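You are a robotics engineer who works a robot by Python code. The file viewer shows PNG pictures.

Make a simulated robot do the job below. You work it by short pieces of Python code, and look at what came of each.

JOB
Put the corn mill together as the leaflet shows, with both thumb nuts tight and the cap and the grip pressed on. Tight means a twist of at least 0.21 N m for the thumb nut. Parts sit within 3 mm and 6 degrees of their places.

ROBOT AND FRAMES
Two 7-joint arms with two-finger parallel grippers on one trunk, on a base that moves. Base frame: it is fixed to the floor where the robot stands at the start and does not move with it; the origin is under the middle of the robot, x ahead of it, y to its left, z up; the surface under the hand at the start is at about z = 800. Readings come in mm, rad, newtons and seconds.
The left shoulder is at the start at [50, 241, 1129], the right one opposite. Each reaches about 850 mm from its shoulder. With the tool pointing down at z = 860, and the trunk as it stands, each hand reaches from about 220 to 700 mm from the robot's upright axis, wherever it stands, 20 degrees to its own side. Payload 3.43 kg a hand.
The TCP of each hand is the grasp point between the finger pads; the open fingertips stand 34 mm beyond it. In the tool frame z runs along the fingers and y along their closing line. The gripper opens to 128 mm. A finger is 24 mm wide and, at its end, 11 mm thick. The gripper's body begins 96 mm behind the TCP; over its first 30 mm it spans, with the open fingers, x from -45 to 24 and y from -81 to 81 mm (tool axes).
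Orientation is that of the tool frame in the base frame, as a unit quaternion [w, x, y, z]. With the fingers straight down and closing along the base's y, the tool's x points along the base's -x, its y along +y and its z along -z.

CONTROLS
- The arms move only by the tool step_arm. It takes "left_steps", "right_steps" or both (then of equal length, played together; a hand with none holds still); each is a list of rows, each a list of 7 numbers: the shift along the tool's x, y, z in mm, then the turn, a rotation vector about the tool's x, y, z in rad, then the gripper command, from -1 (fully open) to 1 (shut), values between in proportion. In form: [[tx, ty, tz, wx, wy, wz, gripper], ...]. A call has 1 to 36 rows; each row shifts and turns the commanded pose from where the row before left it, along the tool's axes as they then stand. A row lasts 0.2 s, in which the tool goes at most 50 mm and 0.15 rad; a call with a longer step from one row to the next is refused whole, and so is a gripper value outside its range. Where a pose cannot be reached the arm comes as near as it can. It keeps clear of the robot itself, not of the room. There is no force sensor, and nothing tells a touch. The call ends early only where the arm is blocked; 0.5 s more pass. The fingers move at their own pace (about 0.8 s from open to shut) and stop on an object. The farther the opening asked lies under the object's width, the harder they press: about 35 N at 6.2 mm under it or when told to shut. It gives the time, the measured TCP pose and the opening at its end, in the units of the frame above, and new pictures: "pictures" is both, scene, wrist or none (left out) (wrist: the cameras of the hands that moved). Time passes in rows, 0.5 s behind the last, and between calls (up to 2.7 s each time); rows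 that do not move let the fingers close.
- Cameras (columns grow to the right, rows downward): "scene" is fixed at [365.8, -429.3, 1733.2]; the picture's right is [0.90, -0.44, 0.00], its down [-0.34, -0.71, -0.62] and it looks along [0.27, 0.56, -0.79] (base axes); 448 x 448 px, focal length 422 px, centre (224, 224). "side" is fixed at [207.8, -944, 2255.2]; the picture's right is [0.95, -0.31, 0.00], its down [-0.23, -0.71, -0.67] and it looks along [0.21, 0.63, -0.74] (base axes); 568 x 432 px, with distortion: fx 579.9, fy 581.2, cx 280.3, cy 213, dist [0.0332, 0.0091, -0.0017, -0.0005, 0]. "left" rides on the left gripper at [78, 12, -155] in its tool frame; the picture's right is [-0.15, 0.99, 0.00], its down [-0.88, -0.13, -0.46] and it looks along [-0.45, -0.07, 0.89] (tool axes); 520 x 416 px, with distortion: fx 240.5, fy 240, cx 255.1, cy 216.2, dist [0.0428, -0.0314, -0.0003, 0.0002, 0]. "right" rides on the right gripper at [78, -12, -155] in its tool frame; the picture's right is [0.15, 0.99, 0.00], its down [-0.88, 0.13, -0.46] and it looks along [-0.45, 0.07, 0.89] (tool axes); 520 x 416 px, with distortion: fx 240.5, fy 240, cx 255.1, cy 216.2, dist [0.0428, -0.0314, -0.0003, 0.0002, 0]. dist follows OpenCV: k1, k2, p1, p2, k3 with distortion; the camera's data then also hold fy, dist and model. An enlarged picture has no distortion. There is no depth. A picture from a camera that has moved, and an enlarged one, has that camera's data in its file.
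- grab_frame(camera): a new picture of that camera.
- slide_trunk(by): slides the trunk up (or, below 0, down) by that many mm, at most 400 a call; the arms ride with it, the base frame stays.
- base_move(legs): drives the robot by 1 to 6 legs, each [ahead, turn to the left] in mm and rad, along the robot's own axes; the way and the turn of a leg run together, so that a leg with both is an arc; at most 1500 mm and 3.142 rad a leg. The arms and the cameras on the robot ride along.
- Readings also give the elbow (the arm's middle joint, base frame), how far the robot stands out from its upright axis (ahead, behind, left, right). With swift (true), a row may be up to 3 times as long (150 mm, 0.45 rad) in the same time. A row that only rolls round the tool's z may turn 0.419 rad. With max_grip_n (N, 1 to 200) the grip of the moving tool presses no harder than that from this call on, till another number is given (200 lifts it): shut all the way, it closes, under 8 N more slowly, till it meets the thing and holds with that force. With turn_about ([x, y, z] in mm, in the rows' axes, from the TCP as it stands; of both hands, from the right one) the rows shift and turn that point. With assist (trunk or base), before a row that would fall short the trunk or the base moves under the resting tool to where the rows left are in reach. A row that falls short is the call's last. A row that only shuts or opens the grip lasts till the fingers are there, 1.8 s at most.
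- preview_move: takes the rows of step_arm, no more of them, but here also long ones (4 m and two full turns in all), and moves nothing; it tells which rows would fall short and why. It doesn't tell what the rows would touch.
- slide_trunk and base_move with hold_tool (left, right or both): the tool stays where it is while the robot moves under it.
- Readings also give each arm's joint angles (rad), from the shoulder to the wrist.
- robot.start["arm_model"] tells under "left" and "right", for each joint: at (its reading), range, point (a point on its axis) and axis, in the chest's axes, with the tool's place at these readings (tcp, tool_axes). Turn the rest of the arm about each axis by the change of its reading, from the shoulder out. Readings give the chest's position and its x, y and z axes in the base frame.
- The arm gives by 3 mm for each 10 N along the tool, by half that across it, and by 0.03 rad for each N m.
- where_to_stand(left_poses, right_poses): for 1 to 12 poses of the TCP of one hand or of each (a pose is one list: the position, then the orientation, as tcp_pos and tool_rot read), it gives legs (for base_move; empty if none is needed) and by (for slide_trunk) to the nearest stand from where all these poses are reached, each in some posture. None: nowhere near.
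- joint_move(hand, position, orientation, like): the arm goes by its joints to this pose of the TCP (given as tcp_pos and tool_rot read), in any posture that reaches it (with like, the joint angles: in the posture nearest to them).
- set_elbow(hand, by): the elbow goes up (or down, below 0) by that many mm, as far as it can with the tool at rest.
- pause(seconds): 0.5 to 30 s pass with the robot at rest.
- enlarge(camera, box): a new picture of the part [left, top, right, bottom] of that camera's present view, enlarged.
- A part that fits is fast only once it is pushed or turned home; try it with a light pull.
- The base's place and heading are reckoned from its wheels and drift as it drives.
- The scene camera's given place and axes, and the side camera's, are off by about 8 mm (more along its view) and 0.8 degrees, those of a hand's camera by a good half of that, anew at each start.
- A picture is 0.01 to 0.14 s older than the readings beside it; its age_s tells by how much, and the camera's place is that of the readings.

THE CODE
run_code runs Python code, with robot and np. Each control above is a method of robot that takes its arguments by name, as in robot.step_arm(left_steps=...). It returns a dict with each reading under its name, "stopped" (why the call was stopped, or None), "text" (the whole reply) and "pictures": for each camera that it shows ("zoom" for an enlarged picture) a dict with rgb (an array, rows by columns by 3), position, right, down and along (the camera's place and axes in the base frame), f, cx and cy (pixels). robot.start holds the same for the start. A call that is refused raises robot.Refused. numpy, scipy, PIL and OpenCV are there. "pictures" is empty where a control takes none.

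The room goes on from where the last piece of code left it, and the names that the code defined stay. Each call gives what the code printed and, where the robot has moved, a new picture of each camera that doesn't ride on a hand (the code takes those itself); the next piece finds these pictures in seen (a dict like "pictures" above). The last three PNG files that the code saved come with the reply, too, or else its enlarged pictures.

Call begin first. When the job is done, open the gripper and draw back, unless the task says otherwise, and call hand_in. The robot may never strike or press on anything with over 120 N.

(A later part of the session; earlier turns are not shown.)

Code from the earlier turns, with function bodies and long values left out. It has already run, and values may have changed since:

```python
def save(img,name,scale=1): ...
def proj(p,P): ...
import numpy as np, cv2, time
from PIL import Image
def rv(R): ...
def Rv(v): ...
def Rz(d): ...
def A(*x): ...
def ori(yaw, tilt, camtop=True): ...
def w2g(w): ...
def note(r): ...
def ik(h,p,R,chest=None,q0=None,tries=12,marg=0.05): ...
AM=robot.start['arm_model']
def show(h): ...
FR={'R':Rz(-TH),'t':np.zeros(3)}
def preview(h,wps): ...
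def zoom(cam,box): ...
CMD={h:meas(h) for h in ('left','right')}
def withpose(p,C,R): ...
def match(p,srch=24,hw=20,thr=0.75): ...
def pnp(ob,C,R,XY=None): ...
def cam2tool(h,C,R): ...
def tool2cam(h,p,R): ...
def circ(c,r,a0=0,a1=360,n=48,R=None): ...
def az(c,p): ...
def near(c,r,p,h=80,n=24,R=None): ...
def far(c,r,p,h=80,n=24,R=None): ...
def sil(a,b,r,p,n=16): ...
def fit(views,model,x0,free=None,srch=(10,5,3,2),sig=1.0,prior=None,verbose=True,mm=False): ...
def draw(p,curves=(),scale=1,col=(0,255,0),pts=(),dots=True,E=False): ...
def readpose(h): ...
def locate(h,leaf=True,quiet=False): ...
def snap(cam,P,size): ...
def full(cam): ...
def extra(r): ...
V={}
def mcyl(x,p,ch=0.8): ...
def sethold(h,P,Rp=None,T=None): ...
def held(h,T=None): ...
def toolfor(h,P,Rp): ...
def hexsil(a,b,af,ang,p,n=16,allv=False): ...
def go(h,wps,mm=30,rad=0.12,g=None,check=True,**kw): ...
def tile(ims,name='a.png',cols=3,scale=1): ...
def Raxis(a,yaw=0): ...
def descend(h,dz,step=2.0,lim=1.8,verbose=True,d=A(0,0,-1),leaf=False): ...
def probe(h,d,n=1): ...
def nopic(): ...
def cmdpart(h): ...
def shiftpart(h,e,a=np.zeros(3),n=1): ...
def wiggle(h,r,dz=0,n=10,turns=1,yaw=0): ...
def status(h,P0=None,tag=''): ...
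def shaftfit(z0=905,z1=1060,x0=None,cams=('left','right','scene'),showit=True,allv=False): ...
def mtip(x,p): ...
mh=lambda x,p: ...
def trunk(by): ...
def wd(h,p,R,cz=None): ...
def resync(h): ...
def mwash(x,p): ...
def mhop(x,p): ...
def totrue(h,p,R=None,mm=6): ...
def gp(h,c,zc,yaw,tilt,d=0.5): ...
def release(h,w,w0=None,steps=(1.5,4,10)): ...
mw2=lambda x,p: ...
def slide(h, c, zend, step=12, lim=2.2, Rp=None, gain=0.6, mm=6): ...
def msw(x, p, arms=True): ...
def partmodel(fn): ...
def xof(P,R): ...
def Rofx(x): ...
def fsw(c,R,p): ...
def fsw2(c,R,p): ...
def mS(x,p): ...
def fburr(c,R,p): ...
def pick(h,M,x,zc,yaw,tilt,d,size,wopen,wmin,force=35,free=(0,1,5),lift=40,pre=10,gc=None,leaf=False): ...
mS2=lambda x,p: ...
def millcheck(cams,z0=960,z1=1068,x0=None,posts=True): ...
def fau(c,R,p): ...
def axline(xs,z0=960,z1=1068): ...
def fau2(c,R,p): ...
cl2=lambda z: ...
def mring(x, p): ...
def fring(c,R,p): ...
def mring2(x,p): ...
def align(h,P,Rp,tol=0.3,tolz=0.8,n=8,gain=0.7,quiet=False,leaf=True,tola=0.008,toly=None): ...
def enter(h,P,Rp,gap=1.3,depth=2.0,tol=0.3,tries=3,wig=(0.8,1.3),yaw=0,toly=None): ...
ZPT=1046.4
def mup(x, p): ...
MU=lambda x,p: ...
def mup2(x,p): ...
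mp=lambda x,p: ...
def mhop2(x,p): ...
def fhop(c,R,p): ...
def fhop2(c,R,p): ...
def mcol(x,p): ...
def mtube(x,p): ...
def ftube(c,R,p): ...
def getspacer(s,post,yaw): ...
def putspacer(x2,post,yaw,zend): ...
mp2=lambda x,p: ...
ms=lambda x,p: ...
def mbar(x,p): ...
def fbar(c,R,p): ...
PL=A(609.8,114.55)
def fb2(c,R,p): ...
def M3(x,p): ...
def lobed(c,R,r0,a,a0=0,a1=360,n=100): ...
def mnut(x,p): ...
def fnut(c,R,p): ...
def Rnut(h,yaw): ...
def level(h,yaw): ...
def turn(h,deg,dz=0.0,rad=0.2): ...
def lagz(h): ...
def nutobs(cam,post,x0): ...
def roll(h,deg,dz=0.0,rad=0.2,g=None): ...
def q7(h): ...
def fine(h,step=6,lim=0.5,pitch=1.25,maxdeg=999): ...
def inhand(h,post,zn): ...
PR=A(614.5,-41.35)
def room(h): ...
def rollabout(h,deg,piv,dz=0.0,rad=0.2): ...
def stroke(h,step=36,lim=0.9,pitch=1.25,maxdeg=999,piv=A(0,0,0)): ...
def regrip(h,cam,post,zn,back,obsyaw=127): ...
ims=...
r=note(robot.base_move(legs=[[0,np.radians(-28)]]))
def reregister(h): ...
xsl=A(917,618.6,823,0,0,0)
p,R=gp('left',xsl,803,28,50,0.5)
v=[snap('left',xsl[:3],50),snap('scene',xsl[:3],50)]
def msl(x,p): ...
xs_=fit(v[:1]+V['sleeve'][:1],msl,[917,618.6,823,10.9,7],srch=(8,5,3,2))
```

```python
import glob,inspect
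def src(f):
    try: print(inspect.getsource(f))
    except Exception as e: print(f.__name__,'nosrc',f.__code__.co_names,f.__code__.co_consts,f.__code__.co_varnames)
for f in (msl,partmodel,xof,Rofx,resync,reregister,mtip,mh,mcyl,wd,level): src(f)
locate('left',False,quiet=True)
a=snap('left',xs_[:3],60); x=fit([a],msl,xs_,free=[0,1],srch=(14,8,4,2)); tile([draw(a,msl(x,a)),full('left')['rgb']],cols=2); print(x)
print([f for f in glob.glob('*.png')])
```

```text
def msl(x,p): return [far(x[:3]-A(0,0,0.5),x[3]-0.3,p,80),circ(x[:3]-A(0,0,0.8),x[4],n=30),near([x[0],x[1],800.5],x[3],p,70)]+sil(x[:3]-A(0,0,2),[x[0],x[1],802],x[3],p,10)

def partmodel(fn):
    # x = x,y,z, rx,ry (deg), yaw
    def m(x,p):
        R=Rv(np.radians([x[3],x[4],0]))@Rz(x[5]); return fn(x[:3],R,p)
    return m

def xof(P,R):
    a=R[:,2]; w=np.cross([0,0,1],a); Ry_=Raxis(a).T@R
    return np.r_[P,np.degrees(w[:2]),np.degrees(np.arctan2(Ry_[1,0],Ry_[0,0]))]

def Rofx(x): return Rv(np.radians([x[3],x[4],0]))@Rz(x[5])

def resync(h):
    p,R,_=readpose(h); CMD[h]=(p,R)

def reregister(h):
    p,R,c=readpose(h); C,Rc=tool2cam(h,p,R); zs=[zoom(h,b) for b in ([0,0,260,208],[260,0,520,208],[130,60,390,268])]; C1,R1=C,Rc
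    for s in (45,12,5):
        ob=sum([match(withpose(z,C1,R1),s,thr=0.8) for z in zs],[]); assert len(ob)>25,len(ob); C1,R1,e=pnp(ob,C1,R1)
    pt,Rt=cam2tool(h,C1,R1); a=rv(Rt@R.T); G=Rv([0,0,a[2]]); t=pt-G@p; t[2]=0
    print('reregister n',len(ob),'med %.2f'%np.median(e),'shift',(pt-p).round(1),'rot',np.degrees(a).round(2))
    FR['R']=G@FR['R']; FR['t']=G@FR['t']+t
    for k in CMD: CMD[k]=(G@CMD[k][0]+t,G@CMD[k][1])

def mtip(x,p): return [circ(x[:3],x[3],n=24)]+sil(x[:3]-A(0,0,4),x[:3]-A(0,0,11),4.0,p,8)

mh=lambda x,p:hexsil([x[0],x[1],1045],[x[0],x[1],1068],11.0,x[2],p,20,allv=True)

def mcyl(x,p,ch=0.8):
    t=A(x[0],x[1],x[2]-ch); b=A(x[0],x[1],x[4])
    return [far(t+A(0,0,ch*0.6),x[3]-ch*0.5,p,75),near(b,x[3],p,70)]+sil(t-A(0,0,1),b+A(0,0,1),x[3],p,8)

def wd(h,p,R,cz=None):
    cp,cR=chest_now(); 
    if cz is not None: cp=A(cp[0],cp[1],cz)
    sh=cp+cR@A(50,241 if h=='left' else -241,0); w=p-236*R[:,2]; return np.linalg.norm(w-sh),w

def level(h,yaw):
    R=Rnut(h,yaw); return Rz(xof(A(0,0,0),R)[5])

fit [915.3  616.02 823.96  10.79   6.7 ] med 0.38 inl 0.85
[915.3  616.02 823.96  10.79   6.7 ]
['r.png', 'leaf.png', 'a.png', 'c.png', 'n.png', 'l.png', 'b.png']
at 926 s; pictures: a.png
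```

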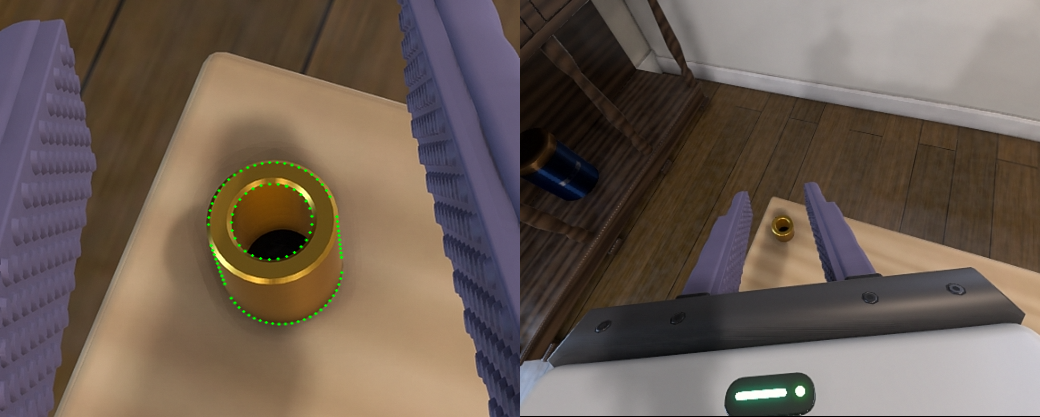

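View leaf.png

```text
The path leaf.png is not an absolute path, it should start with `/`. Maybe you meant /leaf.png?
```

```python
import os;print(os.getcwd())
im=np.array(Image.open('leaf.png'));print(im.shape);save(im[...,:3],'b.png',min(1,1900/max(im.shape)))
xs_=x.copy()
```

```text
/workdir/runs/start0
(1700, 2000, 3)
at 926 s; pictures: b.png
```

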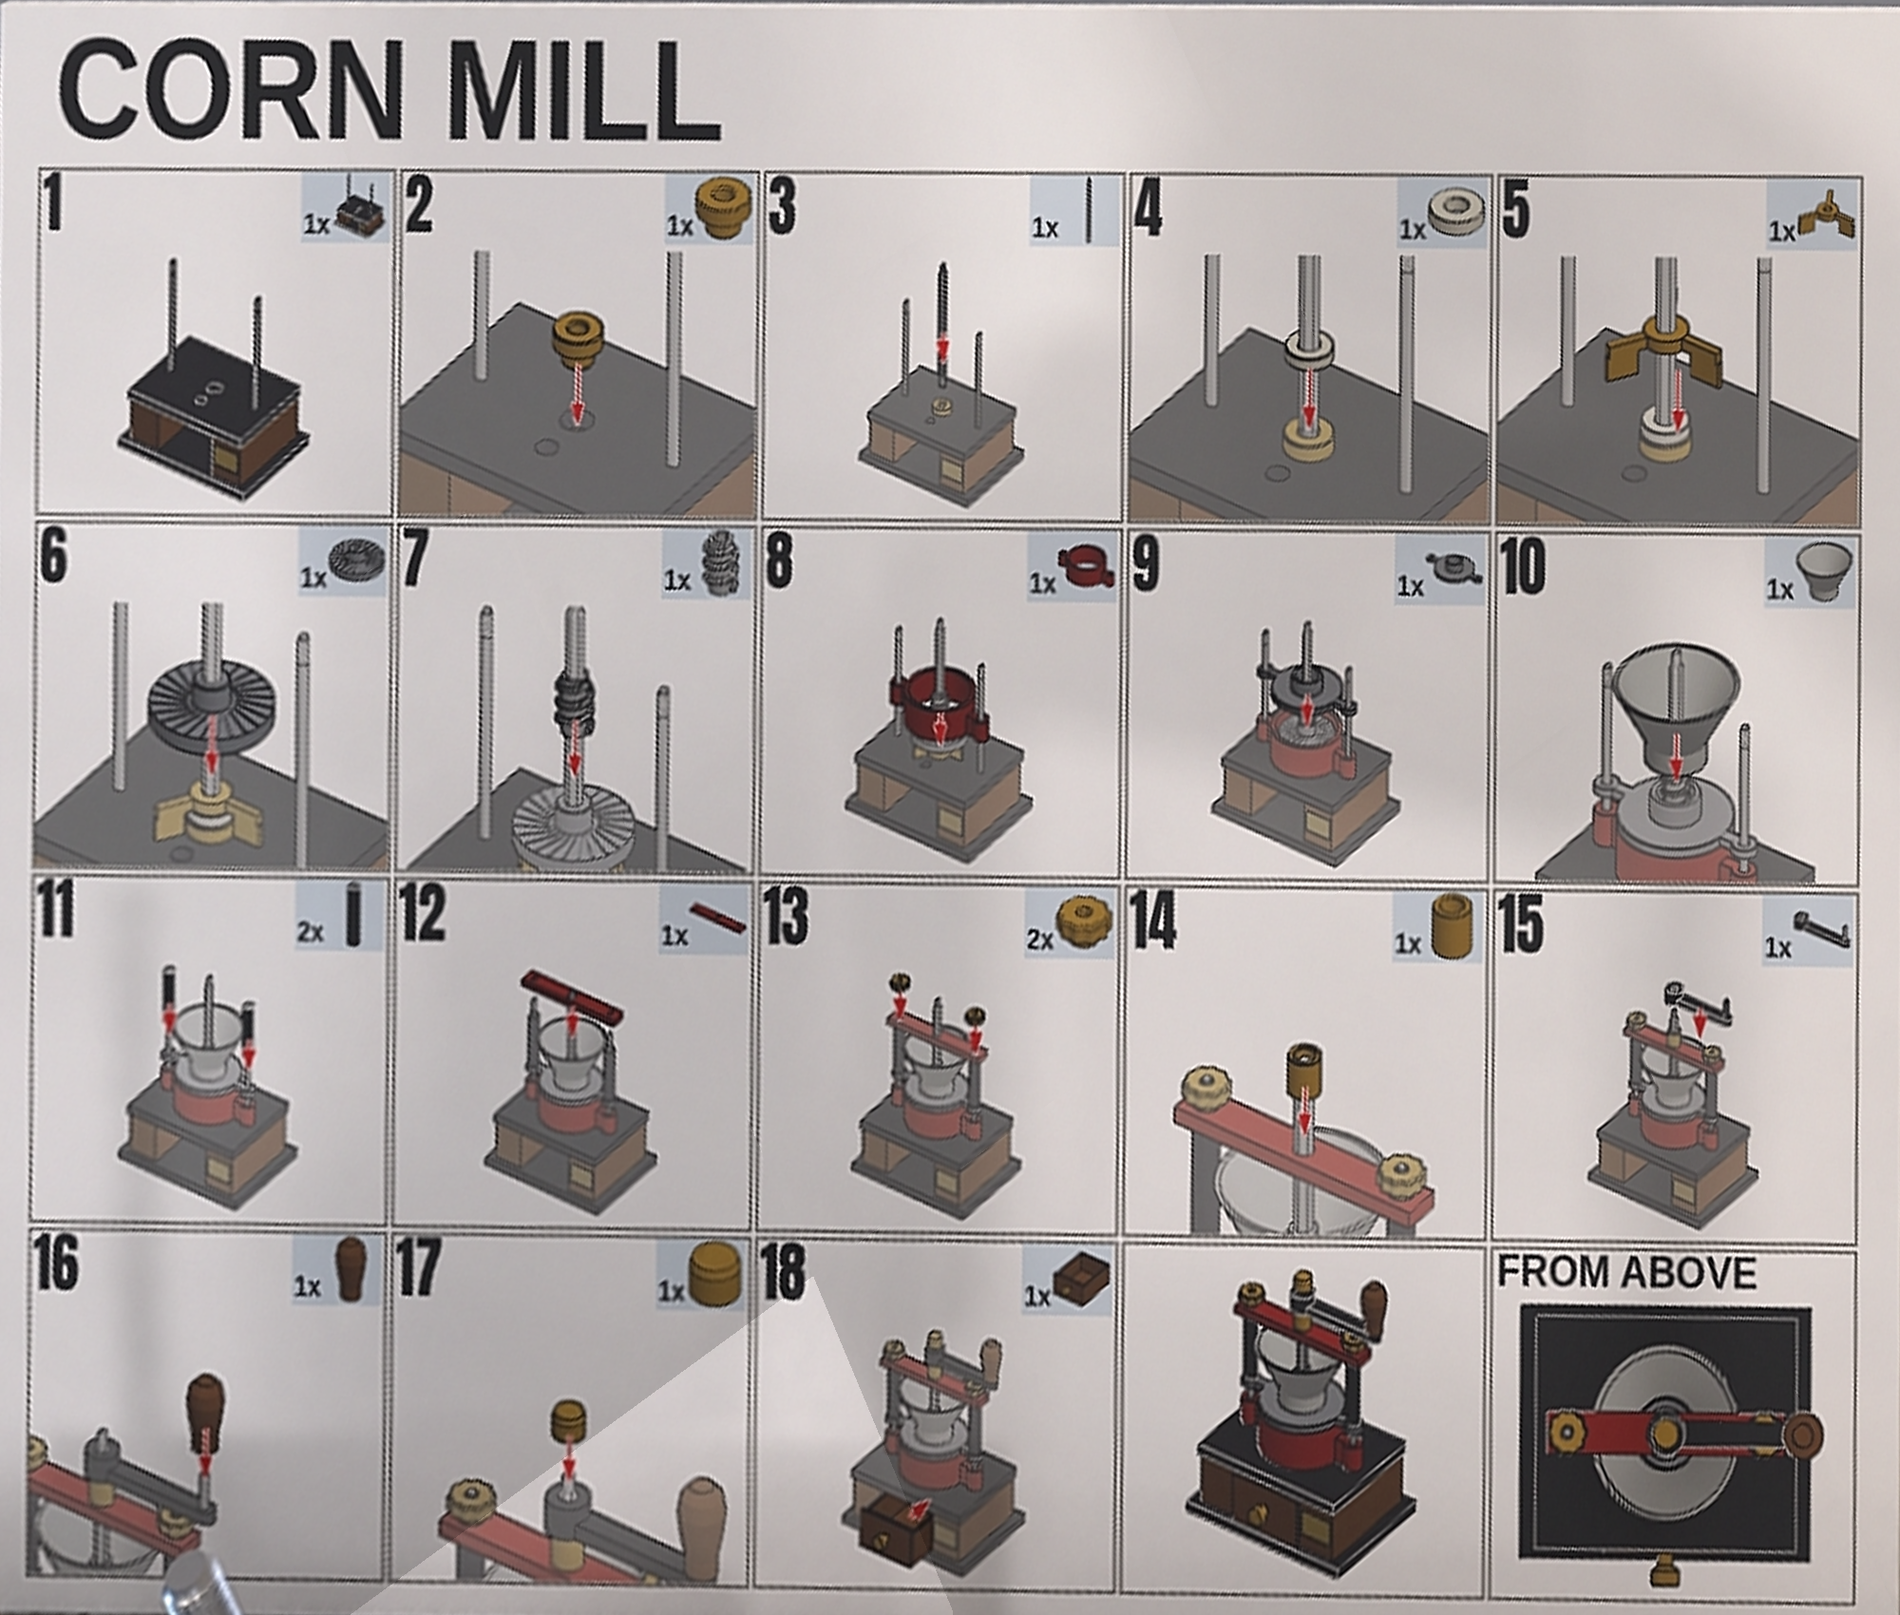

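```python
def fsl(c,R,p):
    a=R[:,2]
    return [far(c-a*0.5,10.5,p,80,R=R),circ(c-a*0.8,6.7,n=30,R=R),near(c-a*23.4,10.8,p,60,R=R)]+sil(c-a*2,c-a*21,10.8,p,10)
MSl=partmodel(fsl)
x0=A(xs_[0],xs_[1],824,0,0,0)
x2=pick('left',MSl,x0,803,28,50,0.5,60,46,17,force=30,free=(0,1),lift=40)
show('left')
```

```text
fit [914.73 616.28 824.     0.     0.     0.  ] med 0.68 inl 0.59
at grasp [-0.11 -0.27 -0.69]
fit [915.04 616.28 824.     0.     0.     0.  ] med 0.63 inl 0.70
width 19.8
fit [915.39 616.42 824.     0.     0.     0.  ] med 0.59 inl 0.67
fit [915.79 617.63 865.51  -0.     0.04   0.01] med 0.44 inl 0.80
slip [ 0.03 -0.05  0.    0.    0.    0.  ] hold [ 5.27 -0.73 21.2 ] w 19.7
left p [899.1 608.9 874.9] yaw/tilt/roll [28.  49.8  0.1] w 19.7 q [ 1.74  1.43 -2.24  0.92 -1.94  0.47  0.92] elb [ 461.  480. 1129.] chestz 1132.4 stop None
at 931 s; pictures: scene, side, a.png
```

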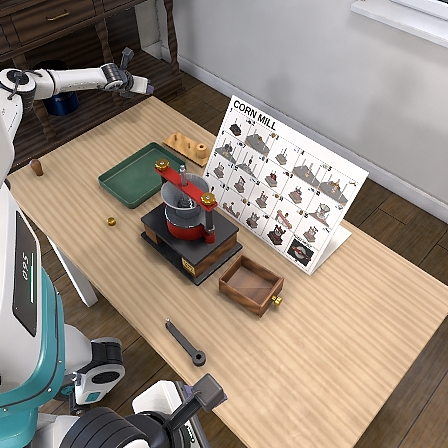

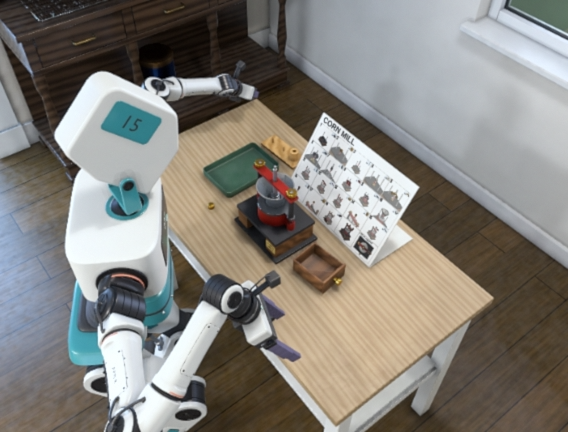

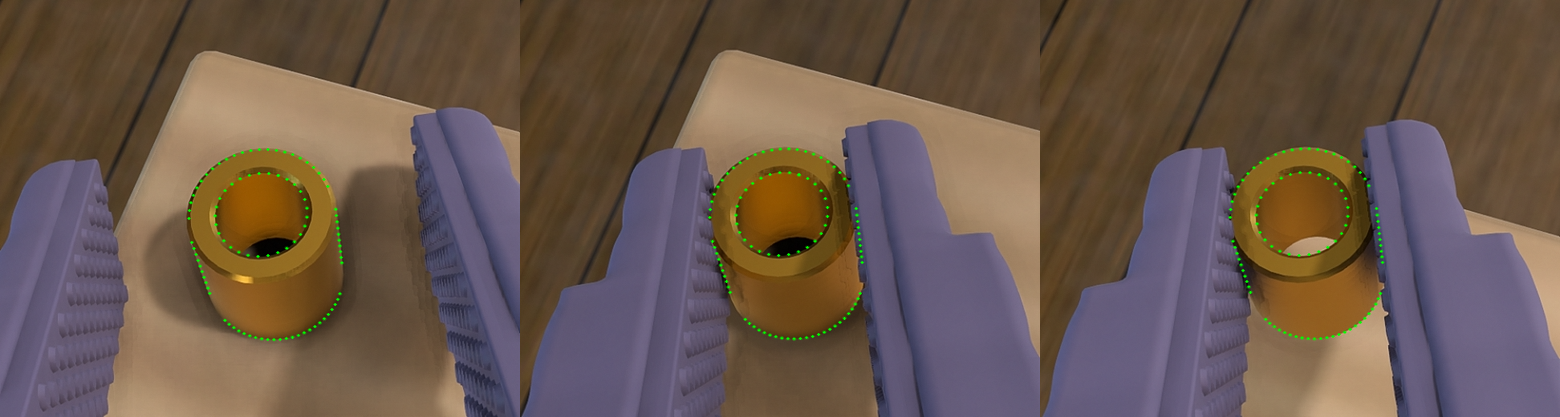

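```python
go('left',[(A(860,570,1000),None),(A(720,300,1140),ori(-25,50))],mm=30)
show('left');show('right')
r=note(robot.base_move(legs=[[0,float(np.radians(28))]])); print(r['stopped'],extra(r),[ (k,v) for k,v in r.items() if k.startswith('robot')])
resync('left');resync('right');show('left');show('right')
```

```text
left p [ 718.2  299.4 1139.1] yaw/tilt/roll [-25.2  49.9  -0.1] w 19.7 q [ 2.12  1.78 -1.46  2.01 -1.64  1.37  0.28] elb [ 370.  532. 1112.] chestz 1133.0 stop None
right p [ 298.4 -427.1 1120.3] yaw/tilt/roll [-17.7  30.   -0.3] w 100.3 q [ 2.4   1.41 -1.73  2.16 -1.38  1.6   0.6 ] elb [ -69. -471. 1184.] chestz 1133.0 stop None
None [] [('robot x, y, heading', [80.6, 81.0, 0.302])]
left p [ 533.   558.8 1138.8] yaw/tilt/roll [ 2.7 49.9 -0.1] w 19.7 q [ 2.12  1.78 -1.46  2.01 -1.64  1.37  0.28] elb [ 117.  601. 1110.] chestz 1133.0 stop None
right p [ 499.2 -281.5 1119.9] yaw/tilt/roll [10.  30.1 -0.3] w 100.3 q [ 2.4   1.41 -1.73  2.17 -1.38  1.6   0.6 ] elb [ 197. -491. 1183.] chestz 1133.0 stop None
at 938 s; pictures: scene, side
```

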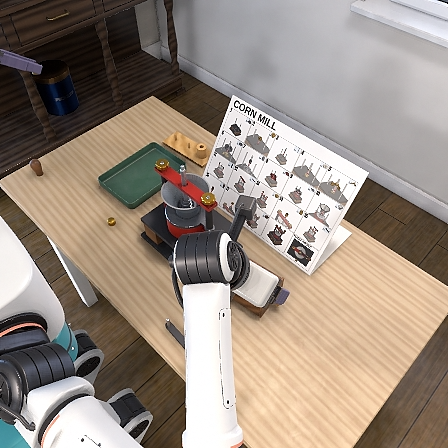

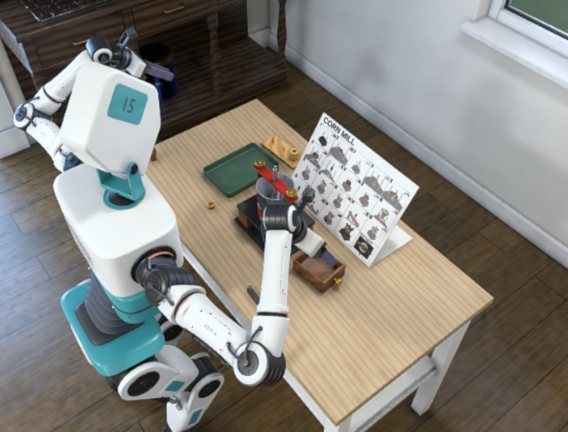

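```python
go('left',[(A(670,250,1135),ori(-20,50))],mm=30)
reregister('left'); locate('left')
go('right',[(A(560,-200,1110),ori(60,60))],mm=30); locate('right')
show('left');show('right')
tile([full('left')['rgb'],full('right')['rgb']],cols=2)
```

```text
reregister n 158 med 0.08 shift [-1.3  2.1 -0.2] rot [-0.07 -0.02  0.24]
left leaf n 204 med 0.05 true-read [-0.14 -0.01 -0.17] [-0.07 -0.04  0.02]
right leaf n 185 med 0.09 true-read [ 0.27  0.47 -1.1 ] [-0.17 -0.07 -0.22]
left p [ 669.5  250.4 1134.8] yaw/tilt/roll [-19.8  50.1   0.1] w 19.7 q [ 1.98  1.   -1.55  1.94 -1.76  1.12  0.7 ] elb [ 324.  544. 1204.] chestz 1131.4 stop None
right p [ 561.1 -200.1 1109.9] yaw/tilt/roll [60.  60.  -0.2] w 100.3 q [ 2.09  1.48 -1.8   1.96 -0.81  0.94 -0.69] elb [ 194. -496. 1151.] chestz 1131.4 stop None
at 943 s; pictures: scene, side, a.png
```

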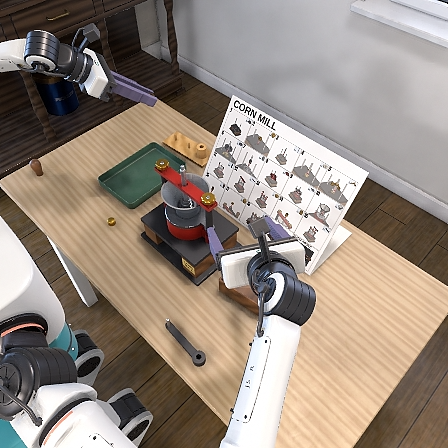

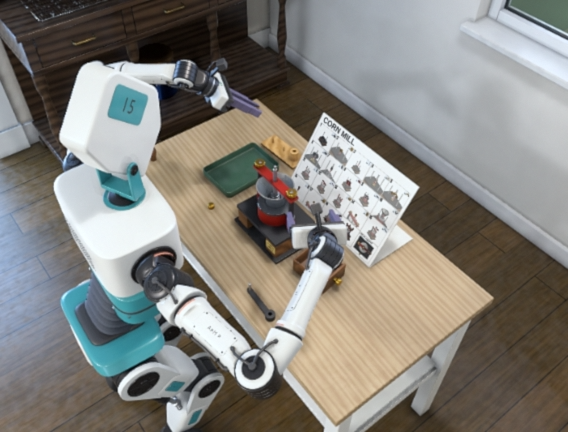

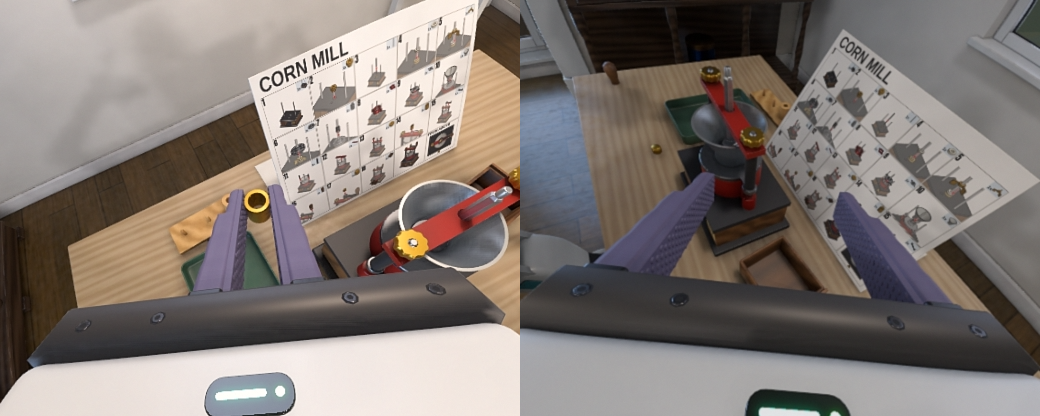

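```python
Rs=Rz(-30-28)
p,R=toolfor('left',A(611.6-25,37.4+30,1087+23.5+12),Rs)
go('left',[(p+A(0,0,10),R),(p,R)],mm=20); locate('left'); locate('right',quiet=True)
T0=A(611.6,37.4,1087.3,3.0)
a=snap('left',T0[:3],50); b=snap('right',T0[:3]-A(0,0,8),50)
xt=fit([a,b],mtip,T0,srch=(10,5,3,2))
xe=xof(*held('left')); c=snap('left',xe[:3]-A(0,0,10),50); d=snap('right',xe[:3]-A(0,0,10),50)
tile([draw(a,mtip(xt,a)),draw(b,mtip(xt,b)),draw(c,MSl(xe,c)),draw(d,MSl(xe,d))],cols=2); print(xe); show('left')
```

```text
left leaf n 187 med 0.05 true-read [-0.55  0.19 -0.15] [-0.11 -0.11 -0.01]
fit [ 611.28   37.22 1087.22    2.63] med 0.35 inl 0.76
[ 586.25   67.68 1122.47    0.04   -0.16  -57.94]
left p [ 569.4   76.7 1132.5] yaw/tilt/roll [-30.   49.8  -0.1] w 19.7 q [ 2.03  0.65 -1.52  2.16 -1.85  1.21  1.14] elb [ 388.  463. 1252.] chestz 1138.1 stop None
at 946 s; pictures: scene, side, a.png
```

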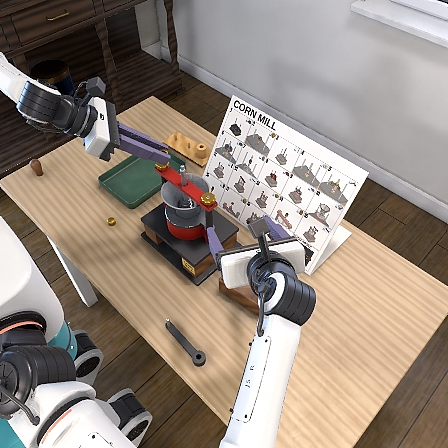

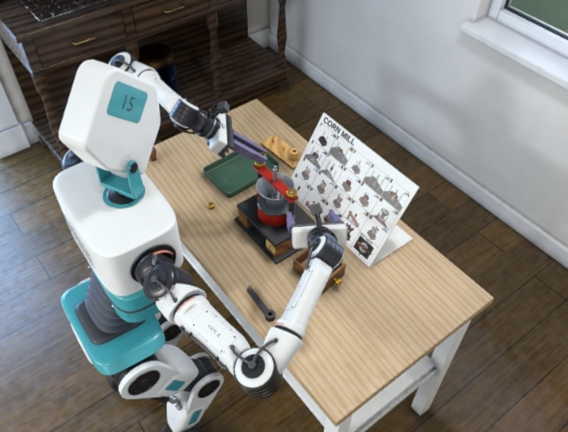

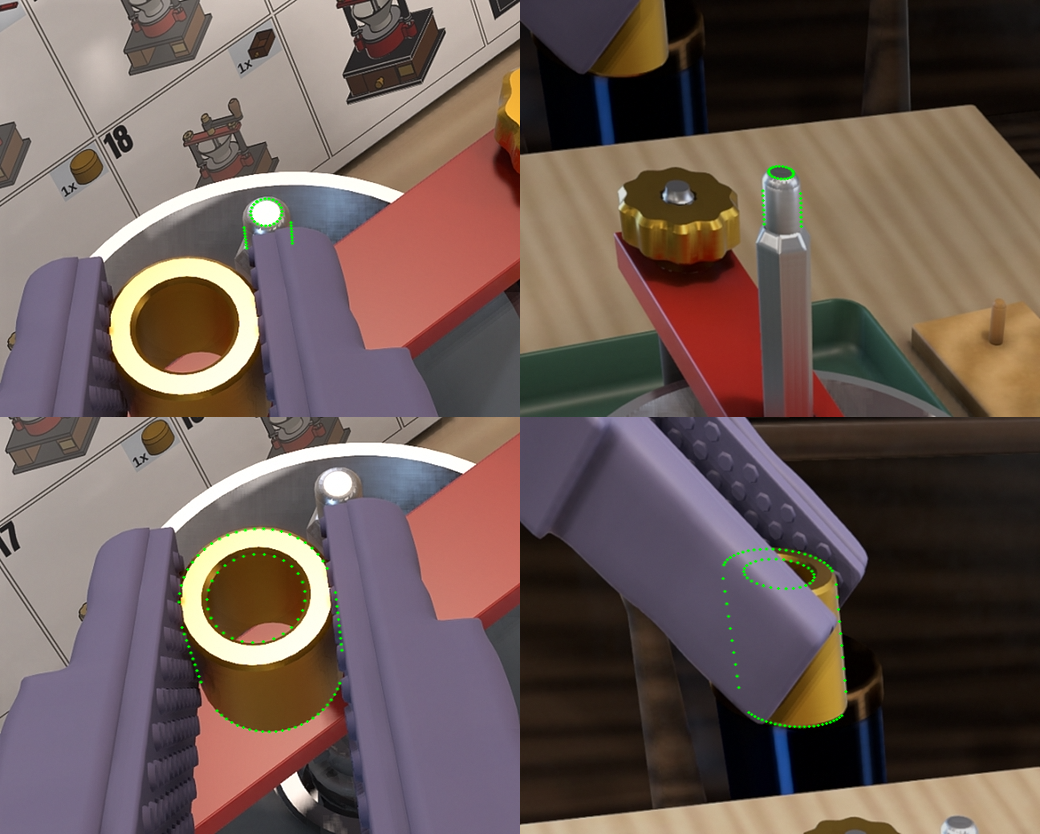

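```python
def msl2(x,p):
    c=x[:3];R=Rofx(xe);a=R[:,2]
    if p is c_: return [circ(c,x[3],n=40,R=R),circ(c,x[4],n=30,R=R),near(c-a*x[5],10.6,p,55,R=R)]
    s=sil(c-a*3,c-a*21,10.8,p,12); s=max(s,key=lambda q:proj(p,q)[:,0].mean())
    aa=az(c,p)
    return [s,circ(c-a*x[5],10.5,aa-10,aa+70,14,R)]
c_=c
y=fit([c,d],msl2,A(*xe[:3],10.1,7.4,23.4),srch=(8,4,2)); tile([draw(c,msl2(y,c)),draw(d,msl2(y,d))],cols=2); print(y[:3]-xe[:3])
```

```text
fit [ 586.39   67.56 1121.96   10.32    7.44   23.74] med 0.15 inl 0.90
[ 0.14 -0.12 -0.51]
at 946 s; pictures: a.png
```

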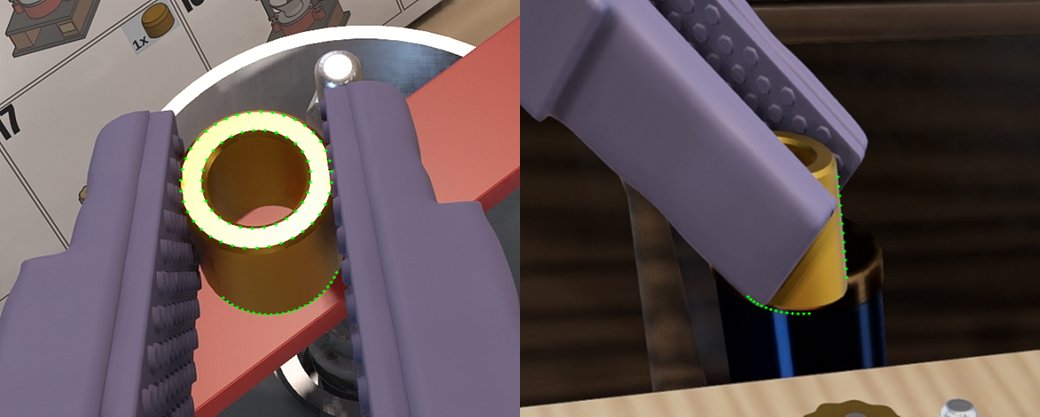

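```python
Rp=Rofx(xe); sethold('left',y[:3]-Rp[:,2]*23.8,Rp)
S=xt[:2].copy(); Rs=Rz(xe[5])
p,R=toolfor('left',A(*S,1095),Rs); totrue('left',p+A(0,0,3),R,mm=10)
align('left',A(*S,1091),Rs,tol=0.4)
ok=slide('left',S,1077,step=8,Rp=Rs)
align('left',A(*S,1077),Rs,tol=0.3)
ok=slide('left',S,1066,step=4,Rp=Rs)
locate('right',quiet=True); tile([snap('left',A(*S,1080),70)['rgb'],snap('right',A(*S,1065),80)['rgb']],cols=2)
```

```text
align [[-0.7, -0.7, -7.4, -0.0], [-0.4, 0.0, -0.7, -0.0]] [-0.03  0.13 -0.04]
slide True [[-0.2, -0.8, 1082.6, -1.1], [-0.3, -0.9, 1078.4, 0.4], [0.6, -0.1, 1076.9, 0.3]]
align [[-0.6, 0.1, 0.1, -0.1], [0.1, -0.4, 0.7, -0.0], [0.3, -0.8, -0.3, -0.0], [0.2, 0.4, -0.5, -0.0], [0.1, 0.8, -0.3, -0.0], [-0.2, 0.5, -0.3, 0.4], [0.5, -0.3, 0.3, 0.2], [0.1, 0.1, 0.4, -0.2]] [ 0.05 -0.09 -0.2 ]
slide True [[-0.3, -0.2, 1073.1, 0.5], [-0.3, -0.5, 1068.9, 0.3], [0.6, 0.4, 1065.9, 0.2]]
at 956 s; pictures: scene, side, a.png
```

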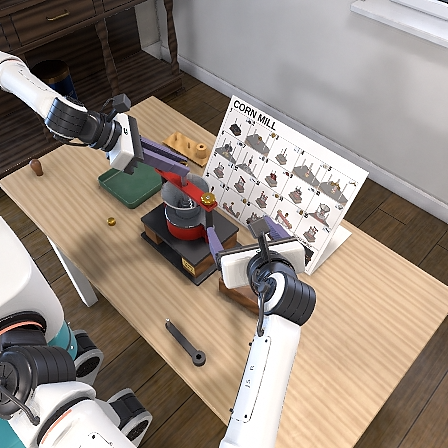

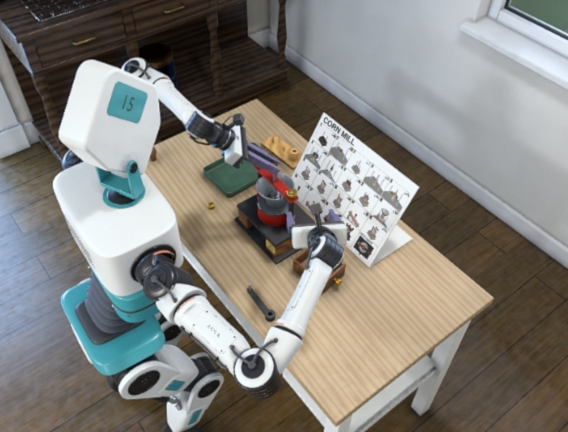

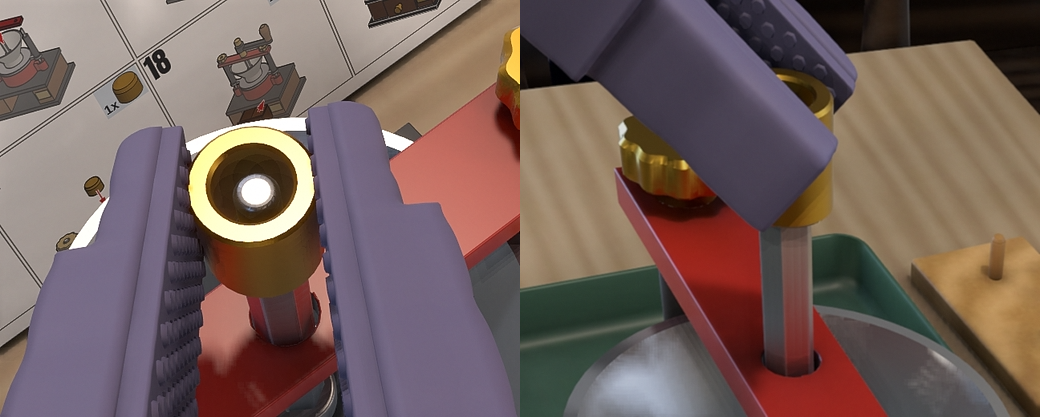

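```python
ok=slide('left',S+A(0.2,0),1034,step=8,Rp=Rs)
if ok: ok=slide('left',S+A(0.3,0),1028.2,step=2.5,Rp=Rs,lim=1.2)
locate('right',quiet=True); tile([snap('left',A(*S,1050),70)['rgb'],snap('right',A(*S,1050),80)['rgb']],cols=2)
```

```text
slide True [[0.3, 0.3, 1056.8, -1.1], [0.2, -0.0, 1049.4, -0.5], [0.5, 0.2, 1041.4, -0.4], [0.6, -0.0, 1034.2, -0.2]]
slide True [[-0.2, 0.7, 1031.8, 0.2], [-0.1, 0.3, 1028.5, -0.7]]
at 960 s; pictures: scene, side, a.png
```

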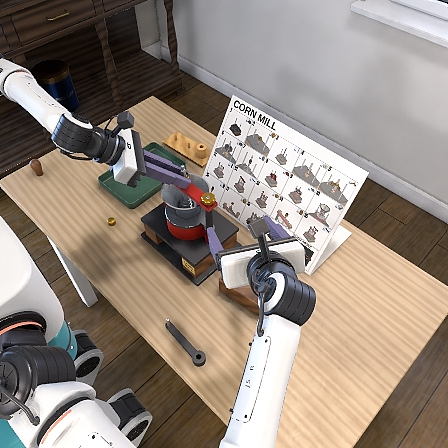

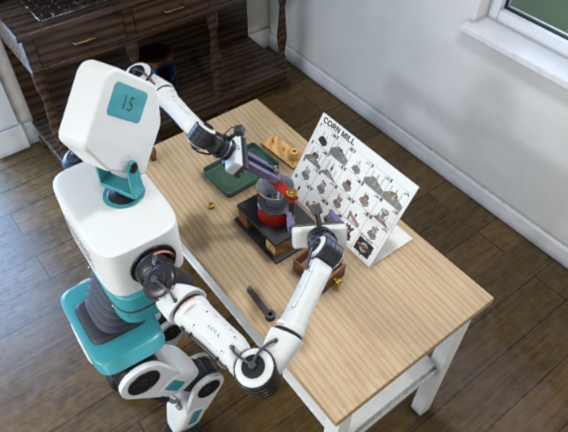

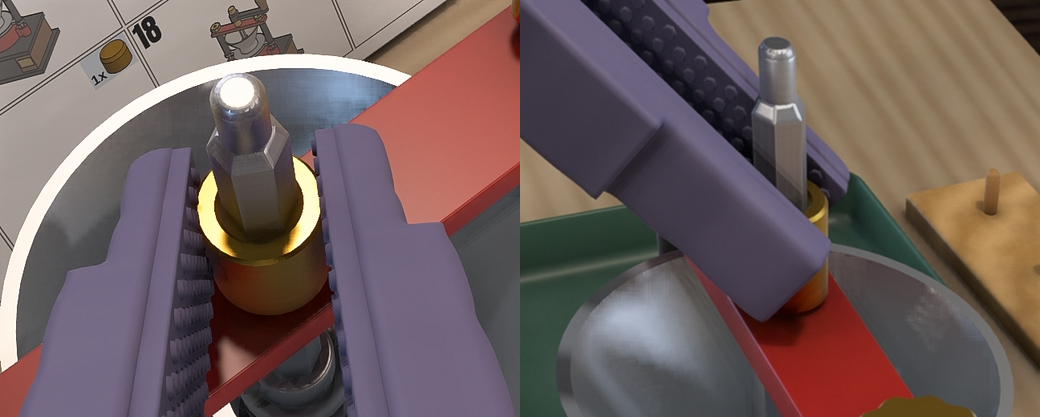

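```python
release('left',40)
p,R=CMD['left']; go('left',[(p-R[:,2]*25+A(0,0,3),None),(p-R[:,2]*60+A(0,0,10),None)],mm=12)
locate('left');locate('right',quiet=True)
a=snap('left',A(*S,1055),70); b=snap('right',A(*S,1058),75)
def msl3(x,p): return [near(x[:3],10.3,p,110,30),near(x[:3]-A(0,0,23.5),10.7,p,50)]+sil(x[:3]-A(0,0,3),x[:3]-A(0,0,21),10.8,p,10)
y=fit([a,b],msl3,A(*S,1052),srch=(8,4,2))
xt=fit([a,b],mtip,A(*S,1087.2,2.63),free=[0,1,2],srch=(6,3,2))
mh2=lambda x,p:hexsil([x[0],x[1],1056],[x[0],x[1],1071],11.0,x[2],p,20,allv=True)
xh=fit([a,b],mh2,A(*xt[:2],2),srch=(5,3,2))
tile([draw(q,msl3(y,q)+mtip(xt,q)+mh2(xh,q)) for q in (a,b)]+[a['rgb'],b['rgb']],cols=2,scale=1.5)
```

```text
left leaf n 170 med 0.05 true-read [ 0.57  0.82 -0.26] [-0.01 -0.12  0.04]
fit [ 611.61   37.29 1051.72] med 0.32 inl 0.87
fit [ 611.3    37.2  1087.21    2.63] med 0.31 inl 0.81
fit [611.29  37.19   1.55] med 0.25 inl 0.88
at 964 s; pictures: scene, side, a.png
```

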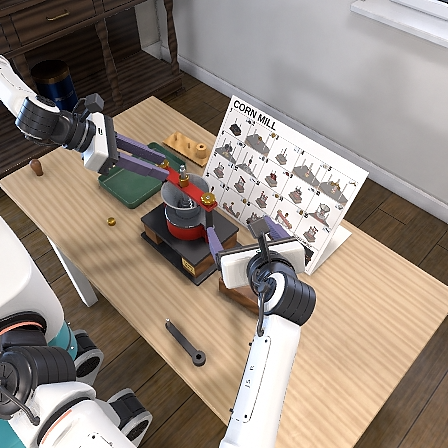

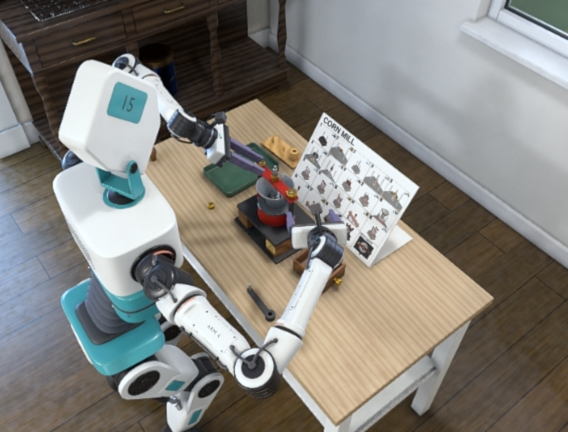

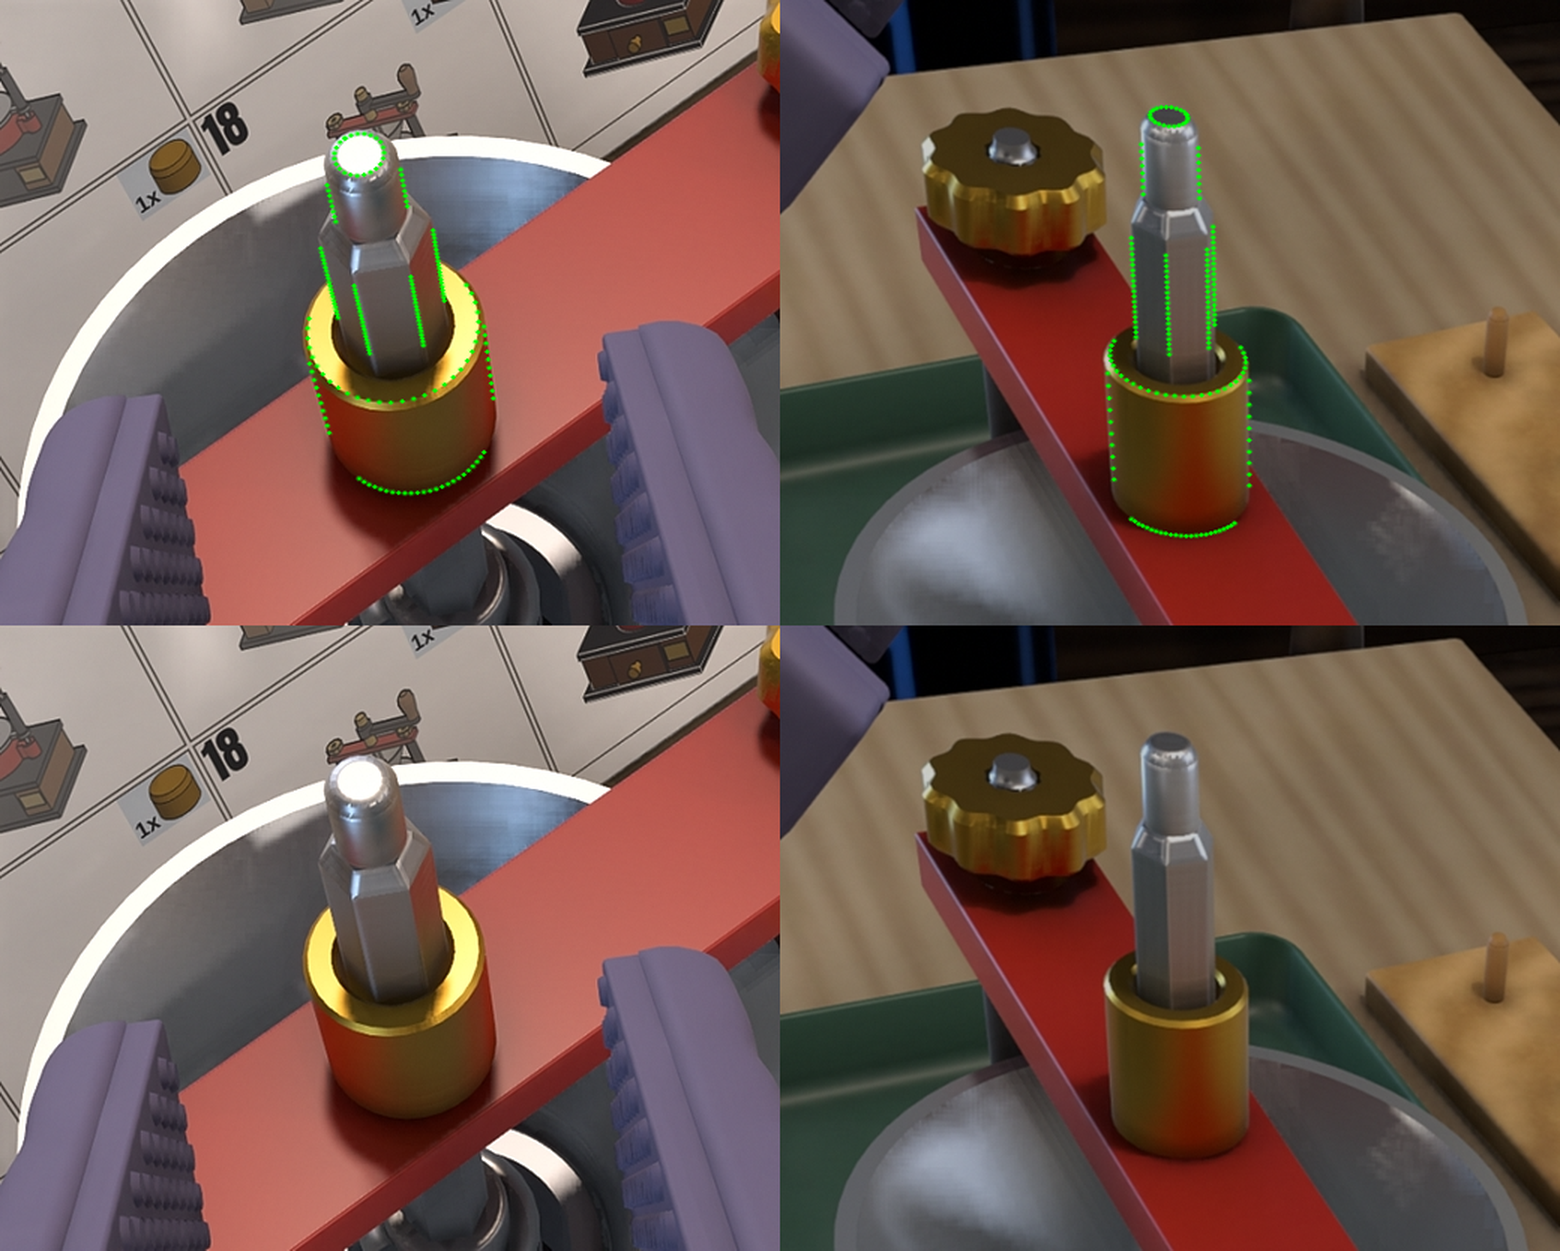

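```python
S=xt[:2].copy(); HEX=1.55; ZSL=1051.8
go('left',[(A(520,110,1120),ori(-50,60))],mm=25)
print(np.array(AM['right']['range']))
for nm,p,R in [('pick90',A(415,-190,838),ori(90,0)),('pick-90',A(415,-190,838),ori(-90,0)),('put-90',A(611,8,1095),ori(-90,0)),('put90',A(611,8,1095),ori(90,0)),('put-90hi',A(611,8,1135),ori(-90,0)),('put90hi',A(611,8,1135),ori(90,0))]:
    print(nm,wd('right',p,R)[0].round(0))
    for e,q,mg,el in ik('right',p,R,tries=10)[:4]: print('   ',round(e,1),q.round(2),round(mg,2),el.round(0))
show('right')
tile([V['crank']['rgb'],V['crankall']['rgb']],cols=2)
```

```text
[[-1.15  2.97]
 [-0.4   2.57]
 [-2.57  2.57]
 [ 0.03  2.51]
 [-2.86  2.86]
 [-2.01  2.01]
 [-3.    3.  ]]
pick90 271.0
    0.0 [ 1.92  1.04 -2.23  2.35 -1.7   1.2  -0.3 ] 0.16 [ 313. -450. 1185.]
    0.0 [ 1.02  1.12 -1.22  2.35 -1.85  1.62 -0.39] 0.16 [ 284. -460. 1064.]
    0.0 [ 0.91  1.09 -1.1   2.35 -1.87  1.68 -0.4 ] 0.16 [ 280. -457. 1048.]
    0.0 [ 0.77  1.05 -0.94  2.35 -1.9   1.75 -0.43] 0.16 [ 275. -452. 1026.]
pick-90 271.0
    0.0 [ 0.91  1.1  -1.11  2.35 -1.87  1.67  2.74] 0.16 [ 280. -458. 1049.]
    0.0 [ 0.69  1.02 -0.85  2.35  1.22 -1.8  -0.45] 0.16 [ 271. -447. 1012.]
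    0.0 [-0.92  2.3   0.54  2.35  1.54 -0.93 -0.28] 0.16 [ 330. -415. 1254.]
    0.0 [-0.83  2.41  0.43  2.35 -1.56  0.8   2.87] 0.14 [ 337. -392. 1283.]
put-90 536.0
    0.0 [ 2.02  0.17 -1.65  1.14 -1.17  1.75  2.55] 0.26 [ 431. -225. 1269.]
    0.0 [ 2.    0.18 -1.63  1.14 -1.19  1.77  2.55] 0.24 [ 433. -225. 1266.]
    0.0 [ 1.81  0.15 -1.29  1.14  1.66 -1.96 -0.54] 0.05 [ 451. -219. 1216.]
    0.0 [ 1.81  0.15 -1.29  1.14  1.66 -1.96 -0.54] 0.05 [ 451. -219. 1216.]
put90 536.0
    0.0 [ 1.99  0.18 -1.61  1.14  1.94 -1.77  2.55] 0.23 [ 434. -225. 1264.]
    0.0 [ 1.98  0.18 -1.59  1.14 -1.22  1.79 -0.58] 0.22 [ 435. -225. 1260.]
    0.0 [ 1.95  0.18 -1.54  1.14 -1.26  1.81 -0.57] 0.2 [ 438. -225. 1254.]
    0.0 [ 1.95  0.18 -1.54  1.14 -1.26  1.81 -0.57] 0.2 [ 438. -225. 1254.]
put-90hi 551.0
    0.0 [ 2.07  0.13 -1.63  1.02 -1.14  1.83  2.5 ] 0.18 [ 424. -212. 1286.]
    0.0 [ 1.94  0.12 -1.38  1.02  1.78 -1.96 -0.6 ] 0.05 [ 439. -209. 1254.]
    0.0 [ 1.94  0.12 -1.38  1.02  1.78 -1.96 -0.6 ] 0.05 [ 439. -209. 1254.]
    0.0 [ 1.94  0.12 -1.38  1.02  1.78 -1.96 -0.6 ] 0.05 [ 439. -209. 1254.]
put90hi 551.0
    0.0 [ 2.04  0.13 -1.56  1.02  1.94 -1.86  2.51] 0.14 [ 428. -212. 1278.]
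    0.0 [ 2.03  0.13 -1.55  1.02 -1.21  1.87 -0.63] 0.14 [ 429. -212. 1276.]
    0.0 [ 2.01  0.13 -1.52  1.02 -1.24  1.89 -0.62] 0.12 [ 431. -212. 1272.]
    0.0 [ 2.01  0.13 -1.52  1.02 -1.24  1.89 -0.62] 0.12 [ 431. -212. 1272.]
right p [ 560.3 -199.8 1109.6] yaw/tilt/roll [60. 60. -0.] w 100.3 q [ 2.1   1.48 -1.84  1.97 -0.81  0.92 -0.7 ] elb [ 192. -498. 1157.] chestz 1138.0 stop None
Traceback (most recent call last):
  File "code140", line 8, in <module>
    tile([V['crank']['rgb'],V['crankall']['rgb']],cols=2)
          ~~~~~~~~~~^^^^^^^
TypeError: list indices must be integers or slices, not str
at 966 s; pictures: scene, side
```

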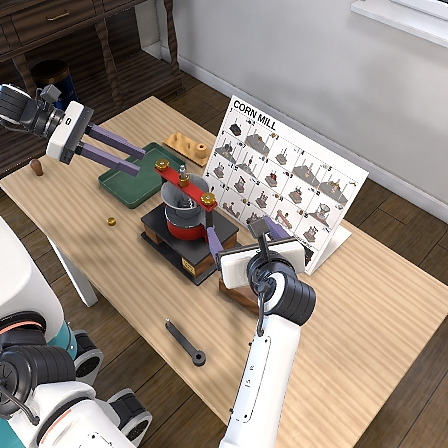

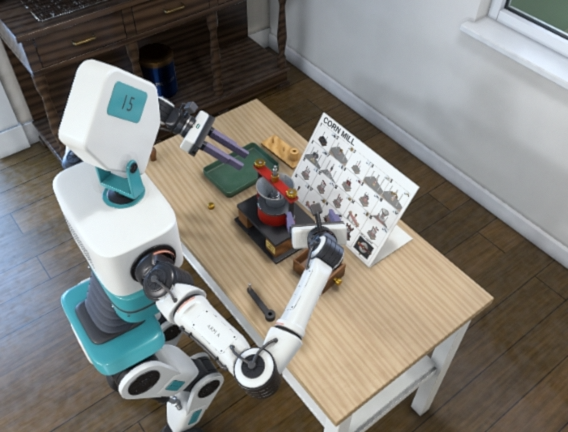

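```python
go('right',[(A(500,-220,1060),ori(20,20)),(A(450,-200,980),ori(0,0))],mm=30)
locate('right',quiet=True); C0=A(415,-165,812)
CV=[snap('right',C0,170)]
go('right',[(A(425,-150,940),ori(-85,0))],mm=30,rad=0.14); locate('right',quiet=True)
CV+=[snap('right',C0,170),snap('right',A(415,-220,812),55)]
go('right',[(A(425,-260,920),ori(-85,0))],mm=30); locate('right',quiet=True)
CV+=[snap('right',A(415,-220,812),55),snap('right',A(415,-105,822),60),snap('right',C0,150)]
tile([q['rgb'] for q in CV],cols=3,scale=1.25); show('right')
```

```text
right p [ 425.3 -260.7  919.9] yaw/tilt/roll [-84.7   0.2  -0.1] w 100.3 q [ 2.17  1.33 -2.15  2.31 -1.47  1.48  2.4 ] elb [ 228. -488. 1180.] chestz 1137.6 stop None
at 974 s; pictures: scene, side, a.png
```

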